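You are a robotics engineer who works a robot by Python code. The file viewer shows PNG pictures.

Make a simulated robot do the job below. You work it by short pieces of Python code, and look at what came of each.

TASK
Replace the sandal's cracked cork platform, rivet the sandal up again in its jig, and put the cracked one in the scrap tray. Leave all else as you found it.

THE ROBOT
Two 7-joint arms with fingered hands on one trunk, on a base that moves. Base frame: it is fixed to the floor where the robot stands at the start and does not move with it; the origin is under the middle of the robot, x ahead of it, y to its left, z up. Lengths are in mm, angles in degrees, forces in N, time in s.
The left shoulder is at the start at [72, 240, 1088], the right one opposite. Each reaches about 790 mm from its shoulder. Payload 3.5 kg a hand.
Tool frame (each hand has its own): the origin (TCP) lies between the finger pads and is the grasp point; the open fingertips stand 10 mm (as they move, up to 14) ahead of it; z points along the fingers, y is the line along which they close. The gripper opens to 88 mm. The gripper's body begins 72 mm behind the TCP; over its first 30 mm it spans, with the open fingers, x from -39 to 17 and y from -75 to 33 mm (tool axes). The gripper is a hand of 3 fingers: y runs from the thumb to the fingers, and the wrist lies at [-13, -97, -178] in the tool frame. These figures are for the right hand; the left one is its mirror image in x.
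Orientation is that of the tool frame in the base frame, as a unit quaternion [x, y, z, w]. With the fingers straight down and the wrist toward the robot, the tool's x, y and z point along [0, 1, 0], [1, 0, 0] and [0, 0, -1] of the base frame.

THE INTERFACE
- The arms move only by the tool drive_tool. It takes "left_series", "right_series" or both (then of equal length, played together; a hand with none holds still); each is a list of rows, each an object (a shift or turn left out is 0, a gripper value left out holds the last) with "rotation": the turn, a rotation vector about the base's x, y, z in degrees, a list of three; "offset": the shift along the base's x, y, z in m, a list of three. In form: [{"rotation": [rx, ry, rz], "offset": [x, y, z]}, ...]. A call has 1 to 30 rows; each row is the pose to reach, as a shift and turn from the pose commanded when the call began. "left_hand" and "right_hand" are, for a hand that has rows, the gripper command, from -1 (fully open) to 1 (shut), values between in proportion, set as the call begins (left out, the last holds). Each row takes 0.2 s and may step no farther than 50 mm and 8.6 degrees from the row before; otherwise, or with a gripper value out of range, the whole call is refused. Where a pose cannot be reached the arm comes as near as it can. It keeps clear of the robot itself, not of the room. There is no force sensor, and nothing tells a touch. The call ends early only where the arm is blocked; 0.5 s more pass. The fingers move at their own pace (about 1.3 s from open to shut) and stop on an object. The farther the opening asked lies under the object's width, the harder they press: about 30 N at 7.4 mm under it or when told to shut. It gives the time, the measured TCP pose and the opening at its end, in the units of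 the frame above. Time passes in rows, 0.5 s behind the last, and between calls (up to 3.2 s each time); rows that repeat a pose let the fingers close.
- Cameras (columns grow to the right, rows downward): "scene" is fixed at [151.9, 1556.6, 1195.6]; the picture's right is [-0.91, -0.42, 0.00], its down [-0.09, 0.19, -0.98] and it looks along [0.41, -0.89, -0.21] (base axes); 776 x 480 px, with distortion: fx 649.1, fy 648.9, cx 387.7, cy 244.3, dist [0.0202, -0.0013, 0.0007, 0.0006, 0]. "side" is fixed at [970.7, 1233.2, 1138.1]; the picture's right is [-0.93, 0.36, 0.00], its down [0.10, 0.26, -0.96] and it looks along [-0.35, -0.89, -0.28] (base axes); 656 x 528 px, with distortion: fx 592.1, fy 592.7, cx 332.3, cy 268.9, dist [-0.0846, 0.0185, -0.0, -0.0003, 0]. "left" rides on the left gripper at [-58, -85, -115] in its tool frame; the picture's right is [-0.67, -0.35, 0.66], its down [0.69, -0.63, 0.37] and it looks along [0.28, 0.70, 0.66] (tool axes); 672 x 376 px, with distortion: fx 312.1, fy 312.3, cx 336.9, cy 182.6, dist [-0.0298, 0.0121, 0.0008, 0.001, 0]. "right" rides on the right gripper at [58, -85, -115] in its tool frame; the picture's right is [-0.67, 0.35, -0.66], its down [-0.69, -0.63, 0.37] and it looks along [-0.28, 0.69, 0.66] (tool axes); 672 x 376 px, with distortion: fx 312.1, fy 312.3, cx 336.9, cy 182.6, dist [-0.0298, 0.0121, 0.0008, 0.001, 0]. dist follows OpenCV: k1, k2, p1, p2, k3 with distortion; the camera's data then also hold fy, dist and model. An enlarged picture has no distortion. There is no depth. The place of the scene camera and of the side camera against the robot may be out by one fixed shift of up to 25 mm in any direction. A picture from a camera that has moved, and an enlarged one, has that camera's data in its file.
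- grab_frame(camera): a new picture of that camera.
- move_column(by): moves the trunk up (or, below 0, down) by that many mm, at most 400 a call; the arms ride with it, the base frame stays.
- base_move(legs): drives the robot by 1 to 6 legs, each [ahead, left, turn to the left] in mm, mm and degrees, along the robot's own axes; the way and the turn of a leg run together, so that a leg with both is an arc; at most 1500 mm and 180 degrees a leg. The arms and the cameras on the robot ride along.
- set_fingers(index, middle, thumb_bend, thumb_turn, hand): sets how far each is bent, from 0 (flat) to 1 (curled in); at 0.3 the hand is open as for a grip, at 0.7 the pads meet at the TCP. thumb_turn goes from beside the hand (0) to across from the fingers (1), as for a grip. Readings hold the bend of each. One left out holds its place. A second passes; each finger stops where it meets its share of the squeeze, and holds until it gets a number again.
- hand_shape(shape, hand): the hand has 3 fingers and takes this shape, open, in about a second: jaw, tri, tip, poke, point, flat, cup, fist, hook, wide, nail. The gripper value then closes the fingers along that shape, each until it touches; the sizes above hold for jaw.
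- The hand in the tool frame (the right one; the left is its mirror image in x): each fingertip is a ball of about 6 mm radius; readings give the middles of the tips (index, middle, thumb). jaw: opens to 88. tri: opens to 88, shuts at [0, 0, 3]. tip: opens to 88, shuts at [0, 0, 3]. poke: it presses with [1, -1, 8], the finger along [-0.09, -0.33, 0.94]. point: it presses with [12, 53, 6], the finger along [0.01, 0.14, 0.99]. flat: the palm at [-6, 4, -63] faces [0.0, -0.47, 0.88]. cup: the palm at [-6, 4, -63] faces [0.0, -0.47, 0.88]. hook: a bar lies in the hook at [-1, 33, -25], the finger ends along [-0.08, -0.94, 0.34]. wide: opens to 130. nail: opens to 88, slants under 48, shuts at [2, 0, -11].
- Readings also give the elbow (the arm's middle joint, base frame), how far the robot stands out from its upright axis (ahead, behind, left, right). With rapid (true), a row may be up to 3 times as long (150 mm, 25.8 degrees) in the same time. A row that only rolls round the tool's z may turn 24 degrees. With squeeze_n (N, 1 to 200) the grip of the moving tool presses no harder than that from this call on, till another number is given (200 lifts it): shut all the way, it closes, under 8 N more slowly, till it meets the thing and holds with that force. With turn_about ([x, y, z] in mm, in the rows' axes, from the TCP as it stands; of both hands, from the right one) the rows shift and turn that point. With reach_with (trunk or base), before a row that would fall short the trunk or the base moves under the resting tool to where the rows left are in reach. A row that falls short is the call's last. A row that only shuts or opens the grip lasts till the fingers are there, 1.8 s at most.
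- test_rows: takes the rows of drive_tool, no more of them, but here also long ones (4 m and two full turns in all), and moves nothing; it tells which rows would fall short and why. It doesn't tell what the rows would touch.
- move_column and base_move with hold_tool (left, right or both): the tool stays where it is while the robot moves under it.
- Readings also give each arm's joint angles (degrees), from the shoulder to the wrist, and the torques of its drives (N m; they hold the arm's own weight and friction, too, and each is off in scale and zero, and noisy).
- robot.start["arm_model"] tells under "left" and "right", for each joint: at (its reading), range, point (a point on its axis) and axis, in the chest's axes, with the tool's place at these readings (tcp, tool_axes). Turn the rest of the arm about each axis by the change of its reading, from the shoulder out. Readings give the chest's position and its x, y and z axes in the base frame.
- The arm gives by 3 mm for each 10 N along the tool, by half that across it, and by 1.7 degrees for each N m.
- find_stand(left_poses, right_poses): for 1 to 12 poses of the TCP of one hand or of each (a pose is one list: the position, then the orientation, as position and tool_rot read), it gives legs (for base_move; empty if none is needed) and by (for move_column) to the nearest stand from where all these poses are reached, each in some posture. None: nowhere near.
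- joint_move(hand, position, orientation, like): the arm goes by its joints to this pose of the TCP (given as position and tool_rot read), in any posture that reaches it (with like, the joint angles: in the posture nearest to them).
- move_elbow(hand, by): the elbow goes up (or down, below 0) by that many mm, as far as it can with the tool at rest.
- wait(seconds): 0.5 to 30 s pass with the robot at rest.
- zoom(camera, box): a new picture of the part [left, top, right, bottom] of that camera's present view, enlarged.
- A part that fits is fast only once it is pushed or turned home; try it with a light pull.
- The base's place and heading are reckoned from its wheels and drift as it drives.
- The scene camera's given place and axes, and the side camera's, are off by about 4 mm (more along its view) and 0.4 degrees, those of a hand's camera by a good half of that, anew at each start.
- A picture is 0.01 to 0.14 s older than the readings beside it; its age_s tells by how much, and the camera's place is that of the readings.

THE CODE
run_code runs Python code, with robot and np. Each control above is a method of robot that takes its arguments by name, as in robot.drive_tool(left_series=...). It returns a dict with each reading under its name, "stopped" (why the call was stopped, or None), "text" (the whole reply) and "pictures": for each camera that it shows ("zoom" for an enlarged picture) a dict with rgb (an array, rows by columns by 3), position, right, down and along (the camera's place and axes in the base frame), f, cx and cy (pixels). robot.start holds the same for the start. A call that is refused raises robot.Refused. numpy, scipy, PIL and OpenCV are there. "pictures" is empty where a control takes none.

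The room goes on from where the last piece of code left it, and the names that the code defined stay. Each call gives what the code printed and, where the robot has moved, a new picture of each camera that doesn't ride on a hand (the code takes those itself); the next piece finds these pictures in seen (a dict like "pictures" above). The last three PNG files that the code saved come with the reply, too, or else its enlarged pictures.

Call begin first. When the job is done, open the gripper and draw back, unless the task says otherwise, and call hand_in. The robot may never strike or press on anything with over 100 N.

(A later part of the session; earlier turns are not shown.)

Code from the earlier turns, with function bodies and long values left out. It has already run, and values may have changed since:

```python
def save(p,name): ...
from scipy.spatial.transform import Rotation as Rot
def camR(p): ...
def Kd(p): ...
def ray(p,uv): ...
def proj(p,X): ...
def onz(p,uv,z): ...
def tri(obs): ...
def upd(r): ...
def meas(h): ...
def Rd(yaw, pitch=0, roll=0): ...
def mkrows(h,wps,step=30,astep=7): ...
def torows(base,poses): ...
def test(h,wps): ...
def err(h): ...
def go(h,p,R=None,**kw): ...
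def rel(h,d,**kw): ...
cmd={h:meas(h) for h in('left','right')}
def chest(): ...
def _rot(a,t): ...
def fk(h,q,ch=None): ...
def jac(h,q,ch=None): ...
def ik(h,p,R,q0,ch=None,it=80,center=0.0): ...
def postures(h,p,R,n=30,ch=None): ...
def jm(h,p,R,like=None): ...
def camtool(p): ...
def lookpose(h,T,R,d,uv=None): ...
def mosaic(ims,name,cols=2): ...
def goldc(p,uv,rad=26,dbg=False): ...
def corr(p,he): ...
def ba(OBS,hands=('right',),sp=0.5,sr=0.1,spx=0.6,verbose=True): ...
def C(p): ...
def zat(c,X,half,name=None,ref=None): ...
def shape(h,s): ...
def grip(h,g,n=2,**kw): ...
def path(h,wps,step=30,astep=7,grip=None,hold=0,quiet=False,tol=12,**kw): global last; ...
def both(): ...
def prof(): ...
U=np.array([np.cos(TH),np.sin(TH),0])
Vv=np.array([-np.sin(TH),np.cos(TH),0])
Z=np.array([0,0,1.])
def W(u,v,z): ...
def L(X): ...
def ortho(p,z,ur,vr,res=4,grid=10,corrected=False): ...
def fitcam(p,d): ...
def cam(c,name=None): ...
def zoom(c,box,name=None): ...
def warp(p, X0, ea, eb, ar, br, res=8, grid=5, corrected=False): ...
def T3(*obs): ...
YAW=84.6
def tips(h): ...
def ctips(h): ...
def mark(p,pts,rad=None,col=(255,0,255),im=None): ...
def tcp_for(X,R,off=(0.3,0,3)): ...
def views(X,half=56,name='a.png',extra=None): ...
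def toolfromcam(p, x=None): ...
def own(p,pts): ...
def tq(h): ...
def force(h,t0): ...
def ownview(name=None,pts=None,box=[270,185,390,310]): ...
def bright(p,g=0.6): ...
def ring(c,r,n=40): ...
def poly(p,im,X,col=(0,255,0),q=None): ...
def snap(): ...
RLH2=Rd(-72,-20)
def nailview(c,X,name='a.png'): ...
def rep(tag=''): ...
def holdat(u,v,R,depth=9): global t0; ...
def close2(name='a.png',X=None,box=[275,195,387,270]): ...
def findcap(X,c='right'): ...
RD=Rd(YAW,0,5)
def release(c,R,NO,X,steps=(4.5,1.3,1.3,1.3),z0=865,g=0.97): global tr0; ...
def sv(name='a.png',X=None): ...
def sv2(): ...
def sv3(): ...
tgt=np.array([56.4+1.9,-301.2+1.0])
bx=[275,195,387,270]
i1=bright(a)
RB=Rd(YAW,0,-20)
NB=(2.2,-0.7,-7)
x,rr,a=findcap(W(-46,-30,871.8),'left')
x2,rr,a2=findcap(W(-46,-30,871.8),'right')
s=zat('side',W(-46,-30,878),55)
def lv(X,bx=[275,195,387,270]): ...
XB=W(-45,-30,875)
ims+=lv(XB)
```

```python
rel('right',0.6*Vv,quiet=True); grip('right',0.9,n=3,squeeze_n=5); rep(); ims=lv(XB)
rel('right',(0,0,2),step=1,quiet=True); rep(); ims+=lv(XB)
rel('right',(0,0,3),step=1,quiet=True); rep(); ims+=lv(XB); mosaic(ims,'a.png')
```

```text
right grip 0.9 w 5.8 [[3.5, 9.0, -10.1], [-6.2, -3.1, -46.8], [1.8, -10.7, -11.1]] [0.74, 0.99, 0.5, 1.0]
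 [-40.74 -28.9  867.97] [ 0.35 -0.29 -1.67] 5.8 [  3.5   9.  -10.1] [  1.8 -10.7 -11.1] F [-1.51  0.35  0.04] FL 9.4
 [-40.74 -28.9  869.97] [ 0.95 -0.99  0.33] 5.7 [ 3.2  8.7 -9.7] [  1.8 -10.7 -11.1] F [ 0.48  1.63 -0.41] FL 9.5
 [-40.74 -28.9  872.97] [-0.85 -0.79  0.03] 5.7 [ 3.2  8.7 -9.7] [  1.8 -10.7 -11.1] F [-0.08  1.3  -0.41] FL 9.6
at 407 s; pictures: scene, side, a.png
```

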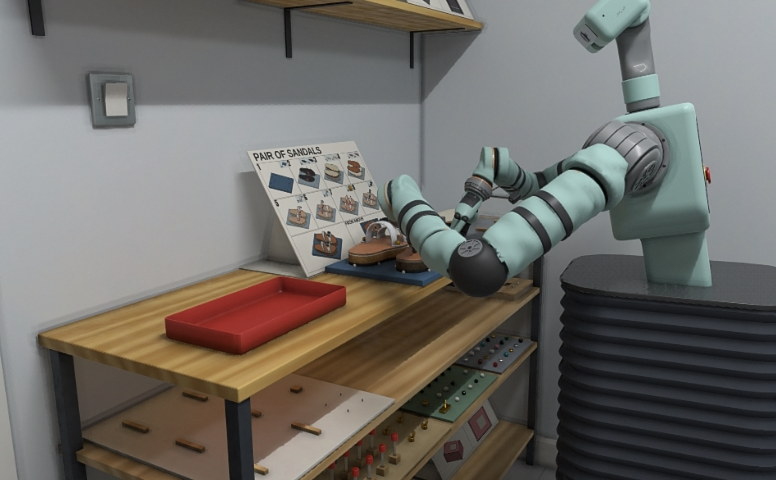

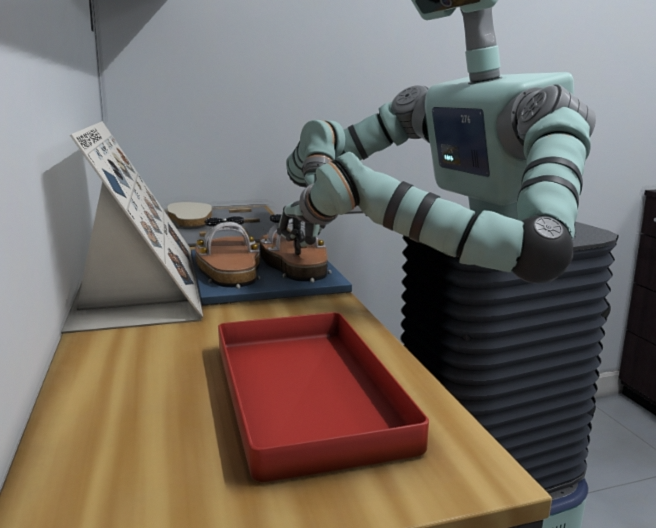

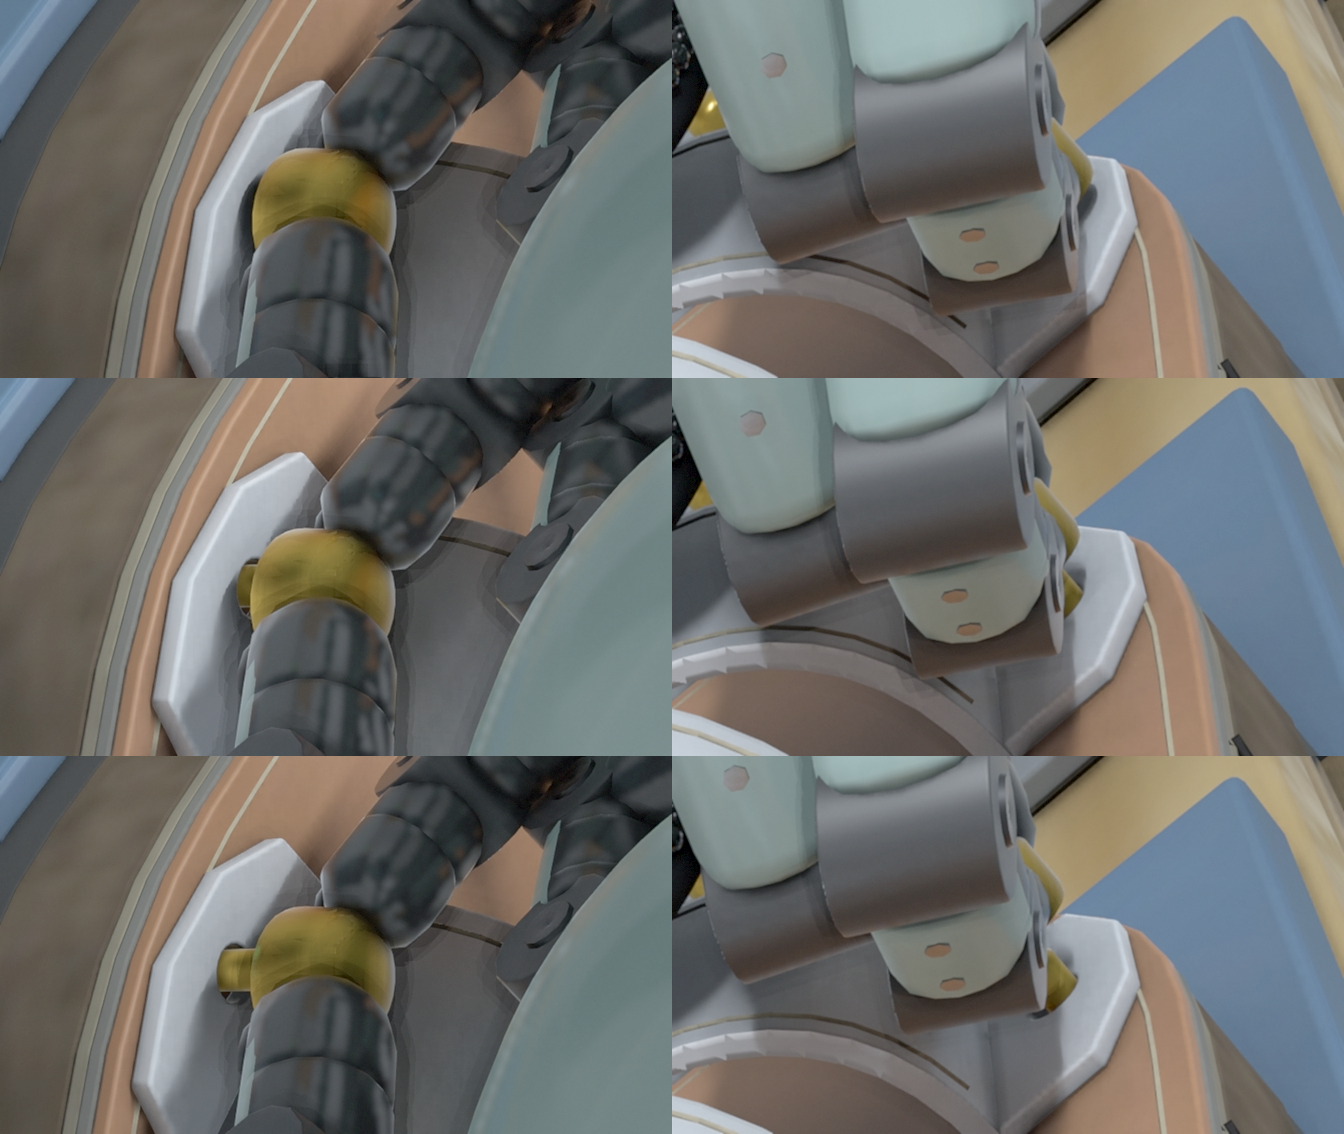

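```python
c0=L(cmd['right'][0])
path('right',[(W(c0[0]-1,c0[1],c0[2]+3),None),(W(c0[0]-4,c0[1]-10,c0[2]+5),None),(W(c0[0]-4,c0[1]-60,c0[2]+8),None)],step=6,quiet=True)
tgt=np.array([6.6+4.2,-301.2+1.3])
path('right',[(W(-20,-130,895),None),(W(tgt[0],-220,885),None),(W(*tgt,870),None),(W(*tgt,848),None)],step=20,hold=1,quiet=True)
go('right',W(*tgt,838),step=5,quiet=True); tr0=tq('right'); rep()
ims=[bright(zoom('right',bx))]
for z in(833,831,829,827.3):
    go('right',W(*tgt,z),step=2,quiet=True); rep()
    if z in(831,827.3): ims.append(bright(zoom('right',bx)))
mosaic(ims,'a.png')
```

```text
[  10.8 -299.9  838. ] [1.15 0.05 1.1 ] 5.8 [  2.6   8.6 -10.5] [  2.2 -10.7 -11.7] F [-0. -0. -0.] FL 10.2
 [  10.8 -299.9  833. ] [ 0.35  0.25 -0.4 ] 5.8 [  2.6   8.6 -10.5] [  2.2 -10.7 -11.7] F [ 2.98  1.82 -1.82] FL 10.5
 [  10.8 -299.9  831. ] [-0.25 -0.85  1.  ] 5.8 [  2.6   8.6 -10.5] [  2.2 -10.7 -11.7] F [ 2.29  1.11 -1.15] FL 10.6
 [  10.8 -299.9  829. ] [0.05 0.15 0.1 ] 5.8 [  2.6   8.6 -10.5] [  2.2 -10.7 -11.7] F [ 2.85  1.42 -1.26] FL 9.7
 [  10.8 -299.9  827.3] [ 0.35  0.85 -1.  ] 5.8 [  2.6   8.6 -10.5] [  2.2 -10.7 -11.7] F [ 2.8   1.31 -1.7 ] FL 10.4
at 418 s; pictures: scene, side, a.png
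```

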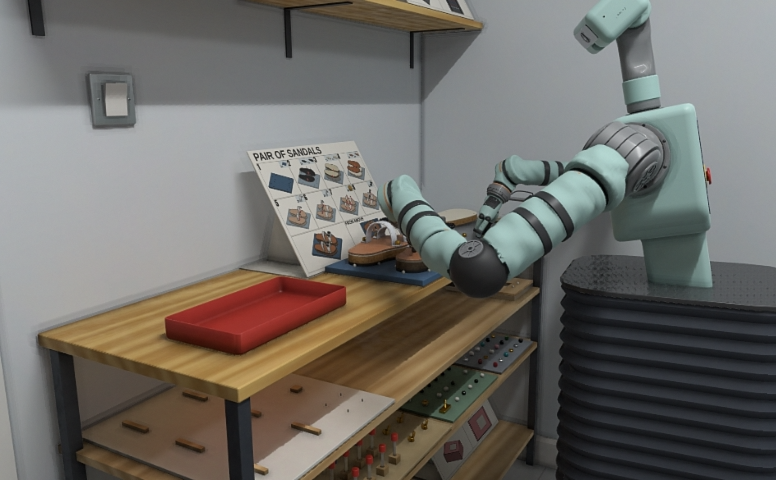

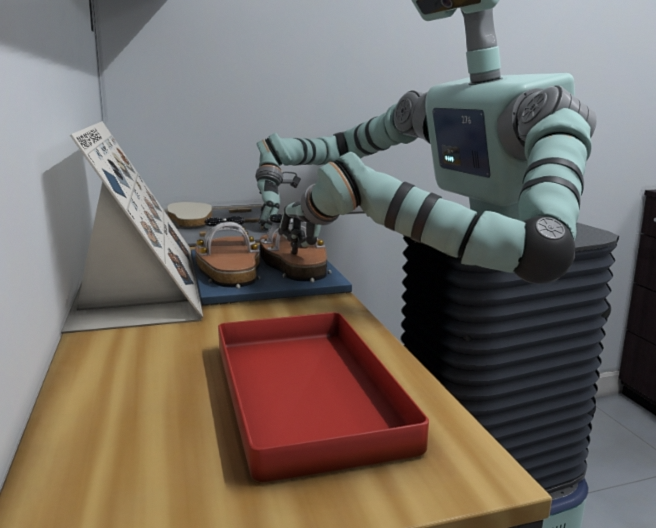

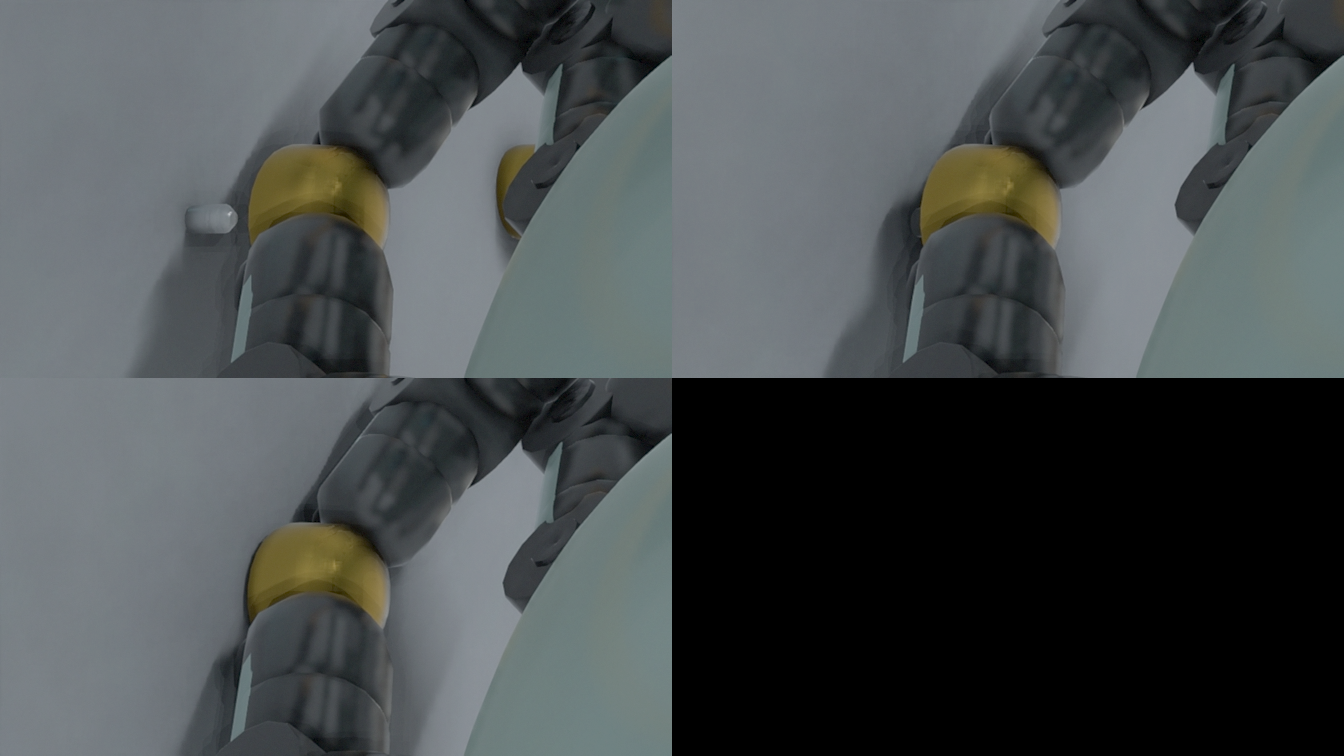

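```python
grip('right',0.6,n=3,squeeze_n=10)
rel('right',(0,0,25),step=8,quiet=True); rel('right',20*U+[0,0,15],quiet=True)
x,rr,a=findcap(W(6.4,-301.2,832.3)); print(x,rr)
R=Rd(60,15); go('right',lookpose('right',W(70,-165,821),R,300),R,hold=1)
p=cam('right')
mosaic([ortho(p,821,(-80,230),(-320,-60),res=3)],'a.png',cols=1); save(p,'b.png')
```

```text
right grip 0.6 w 17.9 [[1.5, 14.9, -10.5], [-7.8, -3.8, -39.4], [1.6, -15.8, -11.6]] [0.71, 0.93, 0.5, 1.0]
[   7.54 -300.08  832.3 ] 79.72909133159519
right at [748.5 -30.8 964.2] err [-0.83  0.86 -0.71] [0.16 0.11 0.05] w 17.9
at 423 s; pictures: scene, side, a.png, b.png
```

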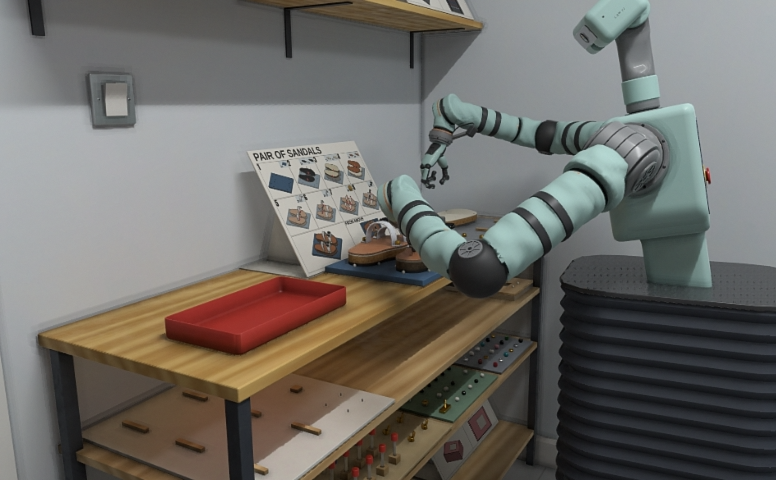

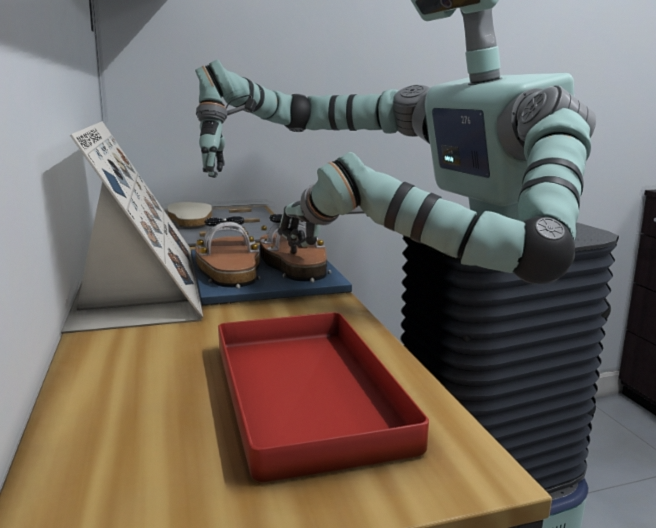

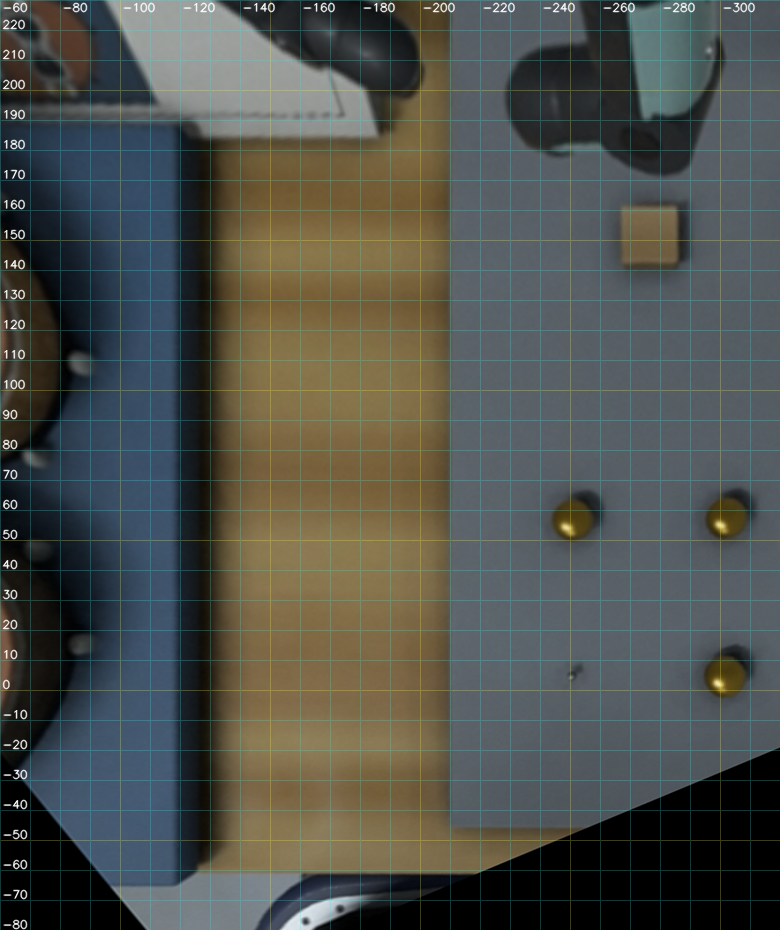

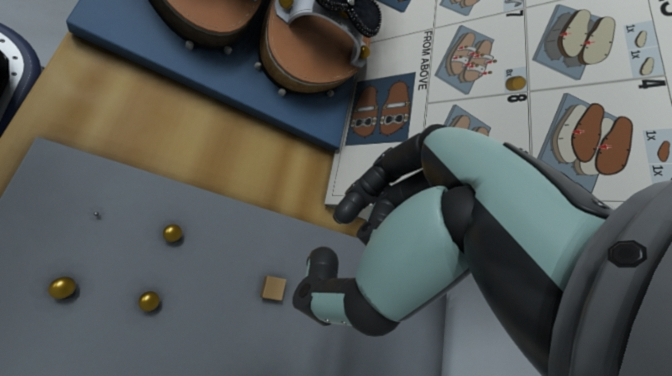

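```python
R0=Rd(YAW)
go('right',W(20,-100,970),R0,quiet=True)
shape('right','jaw'); grip('right',-0.05,n=4,squeeze_n=20)
JO=(-1.5,0,3)
go('right',tcp_for(W(1.2,-30,935),R0,JO),R0,hold=1,quiet=True)
a=zat('right',W(0,-30,897),130); l=zat('left',W(0,-30,897),90)
mosaic([warp(a,W(0,-47,0),U,Z,(-60,60),(855,925),res=8),warp(l,W(0,-13,0),U,Z,(-60,60),(855,925),res=8)],'a.png',cols=1)
```

```text
jaw [[3.8, 50.2, 2.4], [-9.2, 44.5, 4.2], [-0.6, -48.3, 2.1]] 81.6 [0.3, 0.34, 0.33, 0.98]
right grip -0.05 w 45.9 [[4.4, 29.7, 4.6], [-8.1, 28.8, 3.3], [-0.3, -28.5, 1.9]] [0.49, 0.49, 0.5, 1.0]
at 430 s; pictures: scene, side, a.png
```

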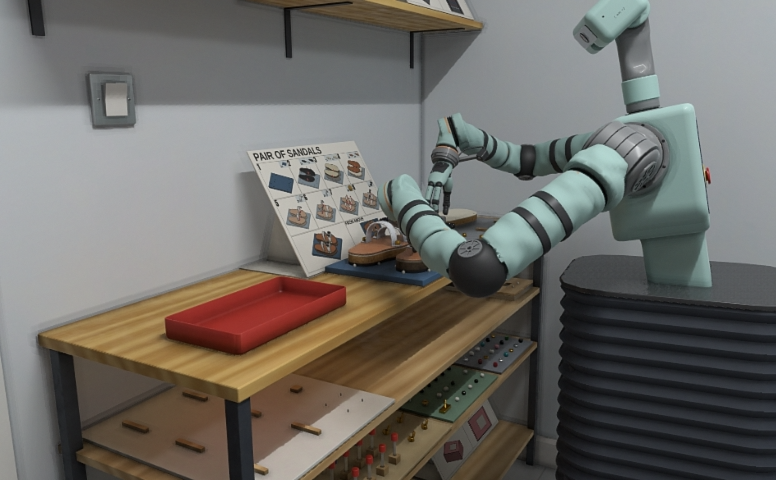

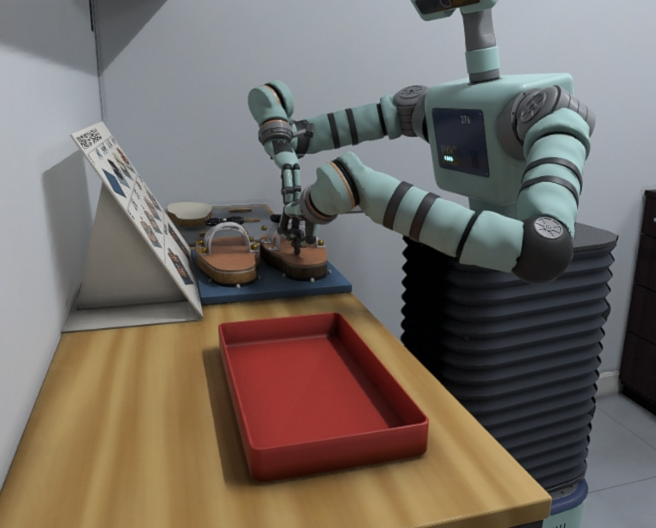

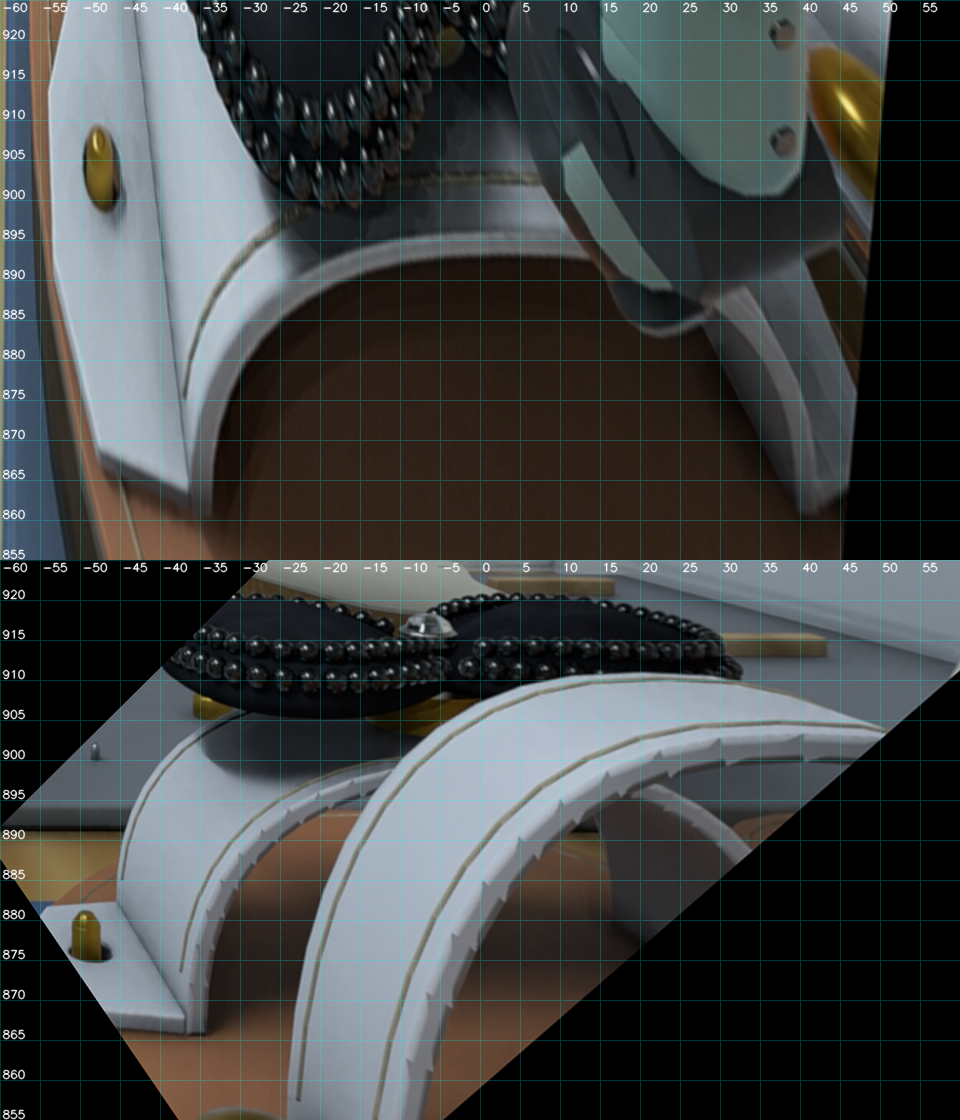

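```python
go('right',tcp_for(W(1.5,-30.2,915),R0,JO),R0,step=8,quiet=True); tr0=tq('right')
go('right',tcp_for(W(1.5,-30.2,897),R0,JO),R0,step=5,quiet=True); rep()
grip('right',0.38,n=5,squeeze_n=6); rep()
def fv(X,half=90): return [bright(zoom('right',[150,90,430,330])),bright(zat('left',X,half))]
ims=fv(W(-15,-30,885))
for dz in(3,3):
    rel('right',(0,0,dz),step=1.5,quiet=True); rep()
ims+=fv(W(-15,-30,885)); mosaic(ims,'a.png'); save(bright(zat('side',W(0,-30,885),55)),'b.png')
```

```text
[ -0.  -30.2 900. ] [-0.48 -1.16 -0.9 ] 45.5 [ 4.4 29.7  4.6] [ -0.3 -28.5   1.9] F [0.14 0.69 0.35] FL 9.4
right grip 0.38 w 32.2 [[5.2, 21.6, 2.5], [-9.1, 22.4, 2.8], [0.1, -22.7, 2.3]] [0.56, 0.56, 0.55, 1.0]
 [ -0.  -30.2 900. ] [-0.18 -0.66 -1.  ] 32.2 [ 5.2 21.6  2.5] [  0.1 -22.7   2.3] F [-0.21  0.5   0.31] FL 10.7
 [ -0.  -30.2 903. ] [ 0.32  0.44 -0.7 ] 31.9 [ 5.2 21.6  2.5] [  0.1 -22.7   2.3] F [-0.07  0.93 -0.43] FL 10.8
 [ -0.  -30.2 906. ] [-0.98  1.34  0.6 ] 31.9 [ 5.2 21.6  2.5] [  0.1 -22.7   2.3] F [ 0.43  1.15 -0.22] FL 11.1
at 436 s; pictures: scene, side, a.png, b.png
```

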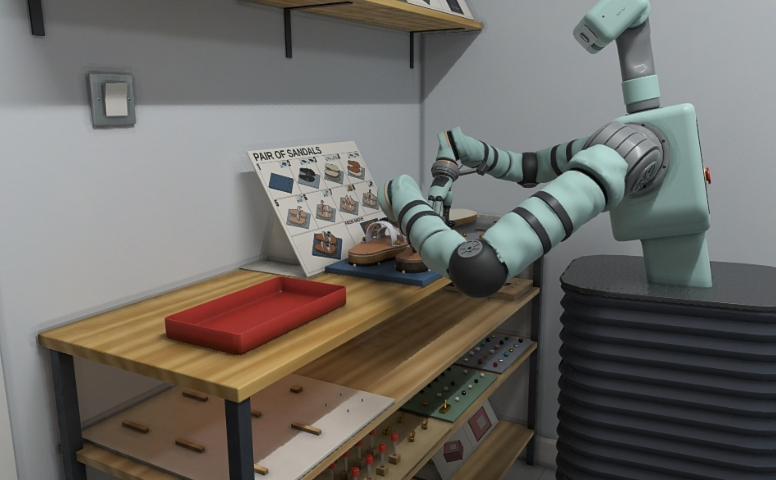

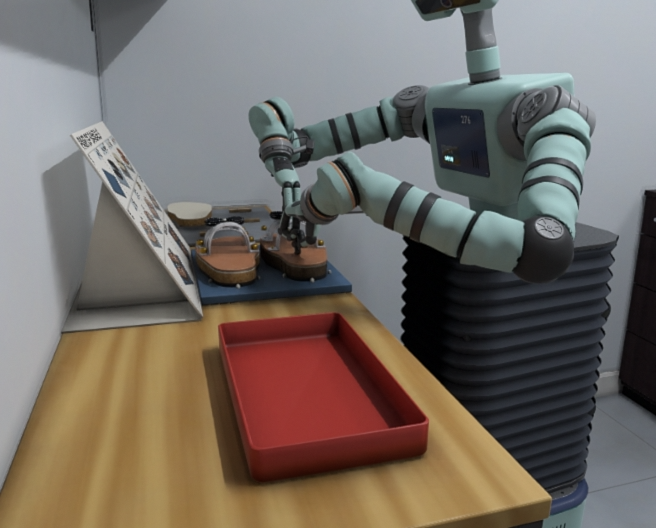

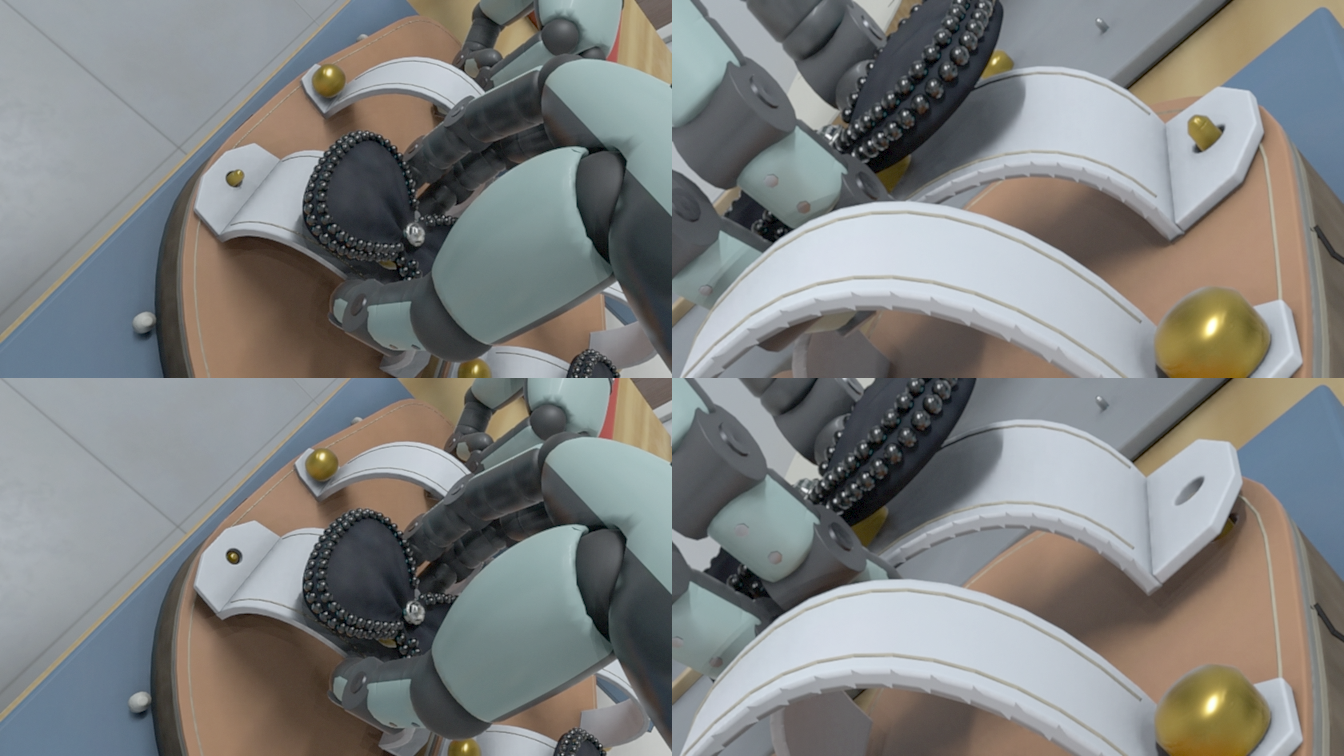

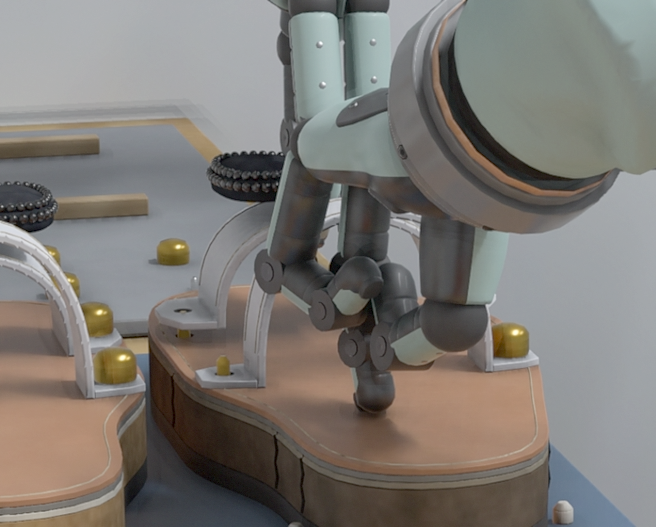

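```python
rel('right',(0,0,6),step=2,quiet=True); REF_FS=zoom('right',[150,90,430,330])
rel('right',(0,0,15),step=6,quiet=True)
path('right',[(W(4,-168,927),None),(W(4,-168,870),None)],step=15,quiet=True)
go('right',W(4,-168,863),step=4,quiet=True); tr0=tq('right')
for z in(860,858.5,857,855.5):
    go('right',W(4,-168,z),step=2,quiet=True); rep()
    if force('right',tr0)[2]>1.8: break
save(bright(zoom('right',[150,90,430,330])),'a.png')
```

```text
[   4. -168.  860.] [-0.4  0.4 -0.2] 31.9 [ 5.2 21.6  2.5] [  0.1 -22.7   2.3] F [ 0.44  0.67 -0.32] FL 10.3
 [   4.  -168.   858.5] [0.3 0.9 1.5] 31.9 [ 5.2 21.6  2.5] [  0.1 -22.7   2.3] F [-0.57 -0.7   0.45] FL 11.9
 [   4. -168.  857.] [ 0.9 -1.4  0. ] 31.9 [ 5.2 21.6  2.5] [  0.1 -22.7   2.3] F [ 0.33  0.4  -0.17] FL 11.3
 [   4.  -168.   855.5] [ 0.3 -0.9  0.6] 31.9 [ 5.2 21.6  2.5] [  0.1 -22.7   2.3] F [0.73 0.78 0.07] FL 11.6
at 445 s; pictures: scene, side, a.png
```

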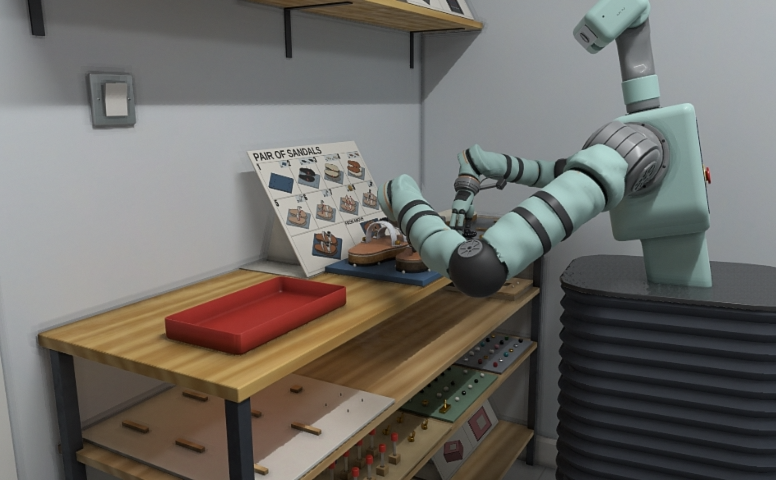

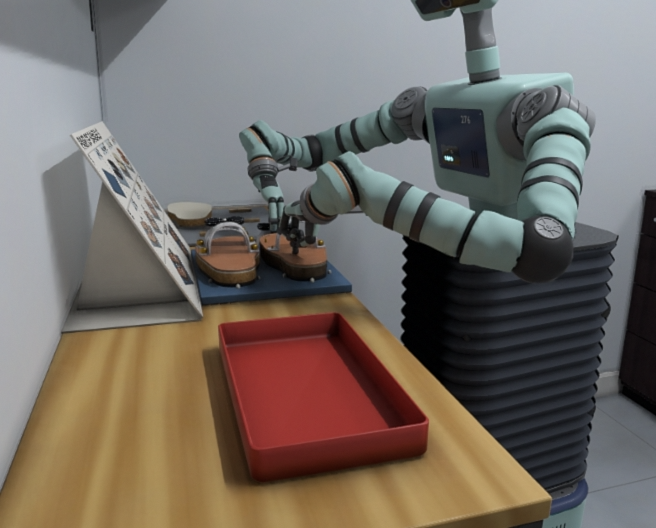

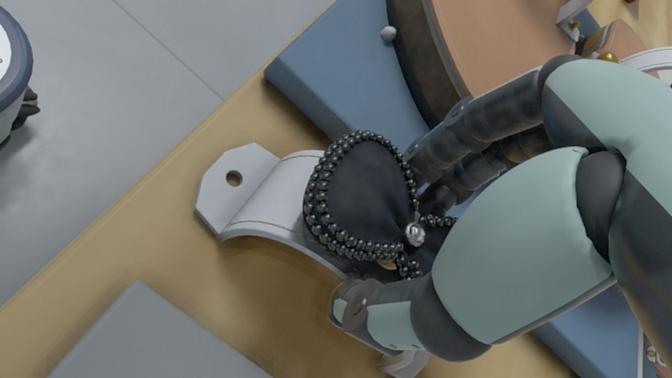

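```python
for z in(854.5,853.5,852.5,851.5,850.5):
    go('right',W(4,-168,z),step=2,quiet=True); rep()
    if force('right',tr0)[2]>1.5: break
i1=bright(zoom('right',[150,90,430,330]))
mosaic([i1],'a.png',cols=1)
```

```text
[   4.  -168.   854.5] [ 0.3  1.1 -0.1] 31.9 [ 5.2 21.6  2.5] [  0.1 -22.7   2.3] F [-0.55 -0.95  1.72] FL 11.8
at 445 s; pictures: scene, side, a.png
```

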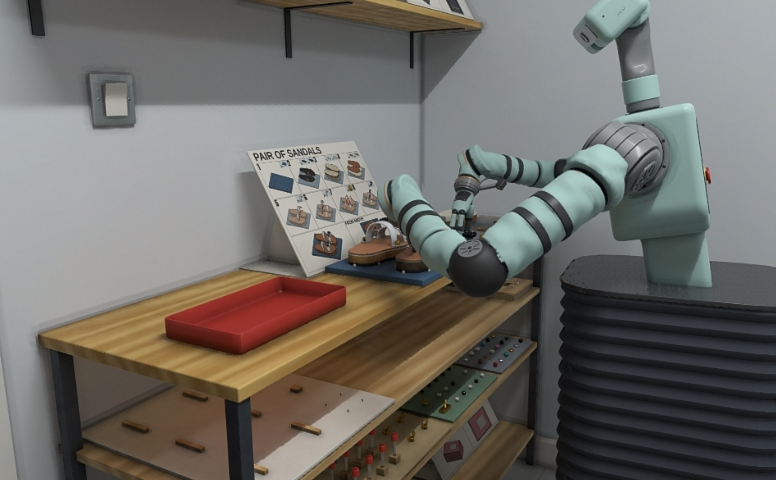

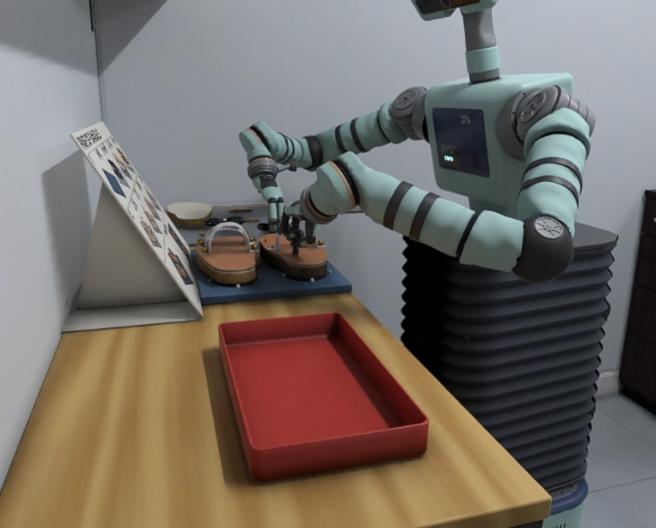

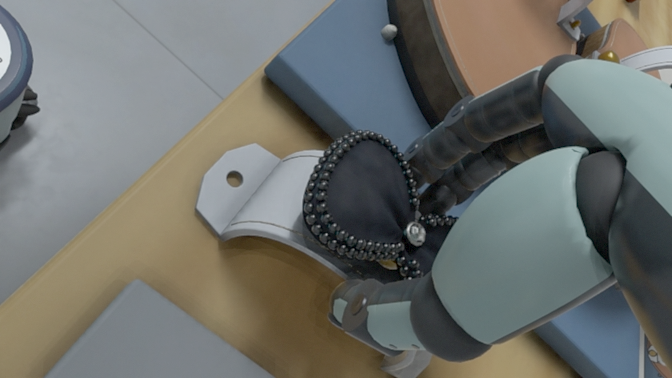

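```python
grip('right',-0.05,n=4,squeeze_n=10)
rel('right',(0,0,30),step=8,quiet=True); rel('right',(0,0,60),step=20,quiet=True)
FS_SEEN=zoom('right',[100,90,430,330])
rel('left',(0,0,20),step=6,quiet=True); rel('left',25*Vv+[0,0,15],quiet=True); shape('left','poke')
holdat(-3,102,RLH2,depth=7)
grip('right',0.2,n=3,squeeze_n=10)
path('right',[(W(0,-100,965),R0),(tcp_for(W(0,30,955),R0,JO),R0),(tcp_for(W(0,30,938),R0,JO),R0)],step=15,hold=1,quiet=True)
a=zat('right',W(0,30,905),130); l=zat('left',W(-10,30,897),130)
mosaic([warp(a,W(0,19,0),U,Z,(-60,60),(855,925),res=8),warp(l,W(0,41,0),U,Z,(-60,60),(855,925),res=8)],'a.png',cols=1); save(bright(FS_SEEN),'b.png')
```

```text
right grip -0.05 w 44.2 [[4.7, 29.4, 3.5], [-9.4, 29.0, 3.7], [-0.2, -29.8, 2.4]] [0.49, 0.49, 0.52, 1.0]
poke [[-2.0, 1.0, 3.3], [6.9, -2.9, -40.7], [-4.9, -3.1, -34.2]] 0.0 [0.71, 0.93, 1.0, 1.0]
hold [-0.92 -0.05  5.98] [-2.24  1.03 14.26] [-2.0, 1.0, 3.3] [ -3.51 100.89 868.55]
right grip 0.2 w 35.1 [[4.7, 22.6, 2.3], [-9.7, 24.0, 2.8], [-0.3, -24.4, 3.1]] [0.55, 0.54, 0.54, 1.0]
at 460 s; pictures: scene, side, a.png, b.png
```

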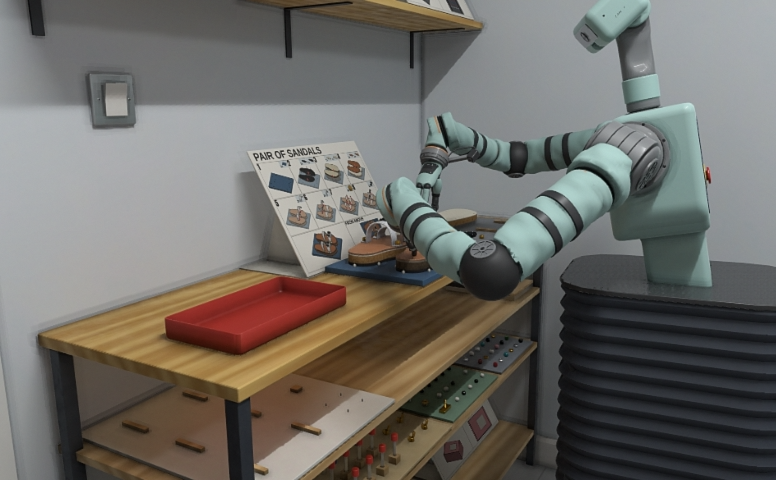

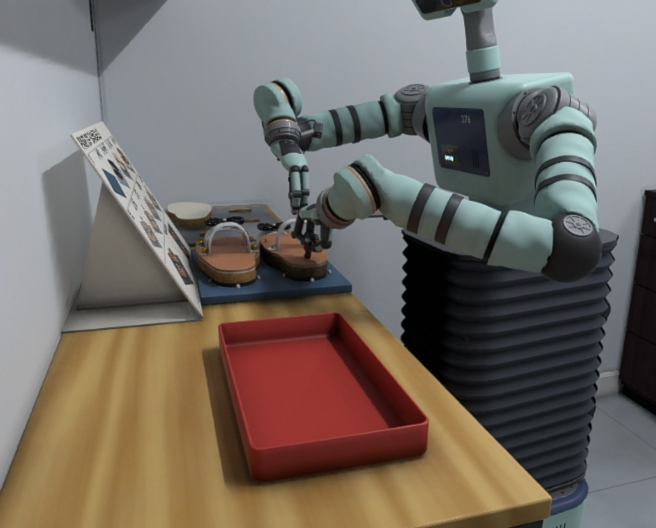

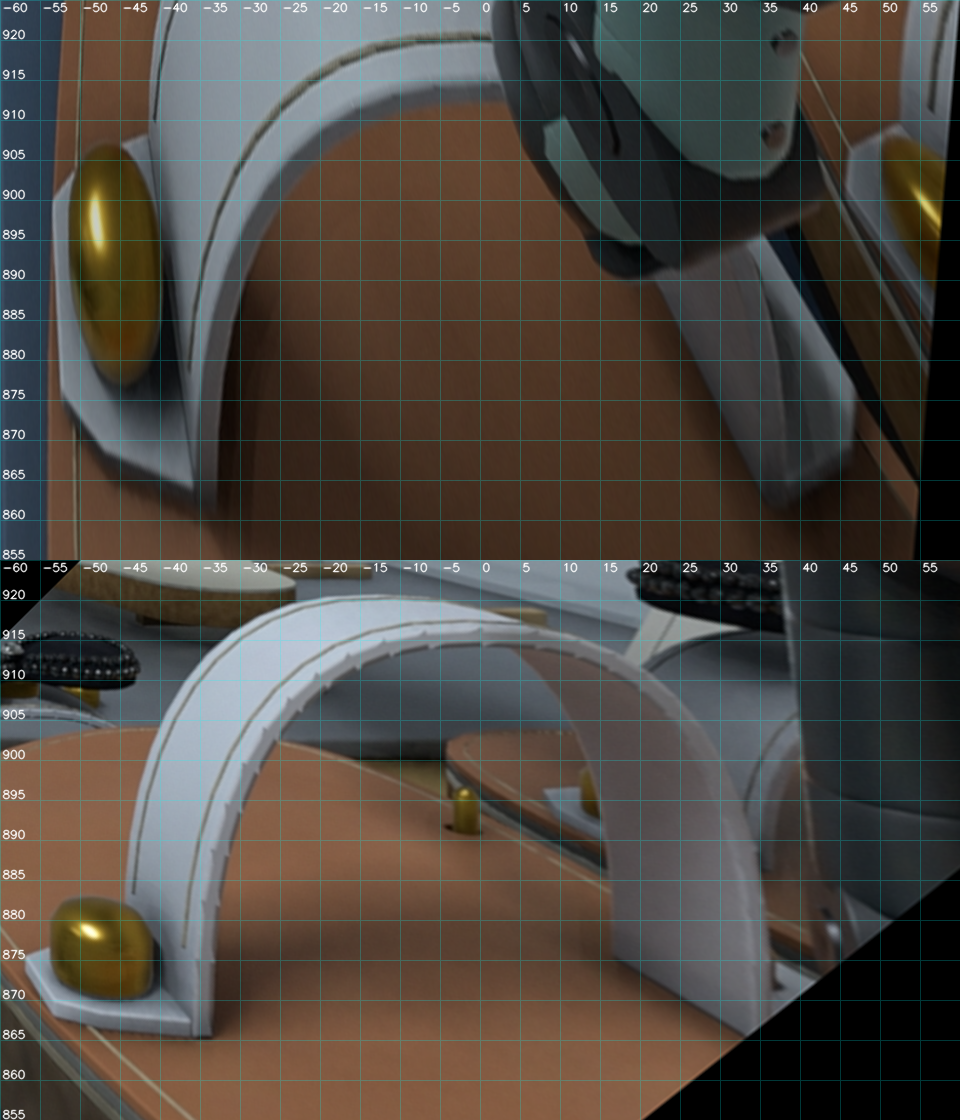

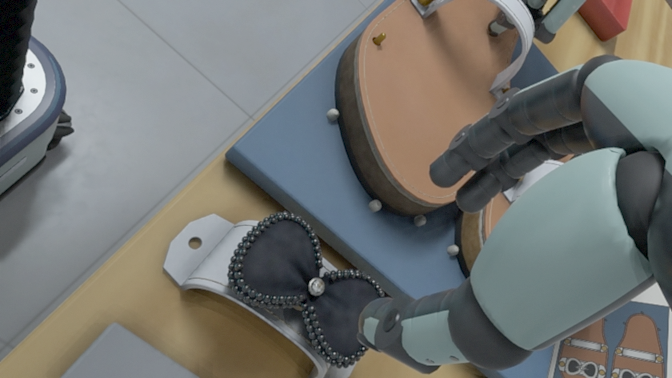

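```python
go('right',tcp_for(W(0.3,29.5,922),R0,JO),R0,step=6,quiet=True); tr0=tq('right')
go('right',tcp_for(W(0.3,29.5,913.8),R0,JO),R0,step=4,quiet=True); rep()
grip('right',0.65,n=4,squeeze_n=10); rep()
P0,Q0=cmd['right'][0].copy(),cmd['right'][1].copy(); PIV=W(-52.5,30,864)
def tilt(deg):
    M=Rot.from_rotvec(-np.radians(deg)*Vv).as_matrix(); return PIV+M@(P0-PIV),M@Q0
print(L(tilt(10)[0]))
def tv(): 
    l=zat('left',W(-40,30,875),70); s=zat('side',W(20,30,885),55)
    return [bright(l),bright(s)[100:478]]
ims=tv()
for d in (2,4,6):
    go('right',*tilt(d),astep=0.7,quiet=True); rep(d)
    if d>2: ims+=tv()
mosaic(ims,'a.png')
```

```text
[ -1.2  29.5 916.8] [ 1.19 -0.11  0.8 ] 35.1 [ 4.7 22.6  2.3] [ -0.3 -24.4   3.1] F [ 0.87  1.21 -0.85] FL 12.3
right grip 0.65 w 20.5 [[4.0, 13.7, 2.9], [-9.4, 14.8, 3.0], [0.7, -15.5, 1.9]] [0.63, 0.62, 0.61, 1.0]
 [ -1.2  29.5 916.8] [0.79 0.19 1.1 ] 20.5 [ 4.  13.7  2.9] [  0.7 -15.5   1.9] F [-0.27  1.57 -2.63] FL 11.4
[-11.15  29.5  924.91]
2 [ -3.07  29.5  918.56] [ 0.16 -0.99 -0.96] 19.4 [ 5.5 11.8  1.1] [ -1.  -12.8   1.4] F [-0.02  1.06 -0.7 ] FL 11.5
4 [ -5.01  29.5  920.25] [ 0.28 -0.57  0.15] 18.9 [ 5.5 11.8  1.1] [  0.  -13.3   0.5] F [-0.35 -1.16  0.29] FL 10.8
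6 [ -7.    29.5  921.87] [0.07 1.34 0.73] 18.8 [ 5.5 11.8  1.1] [  0.  -12.    0.9] F [ 0.18  0.97 -0.49] FL 11.2
at 468 s; pictures: scene, side, a.png
```

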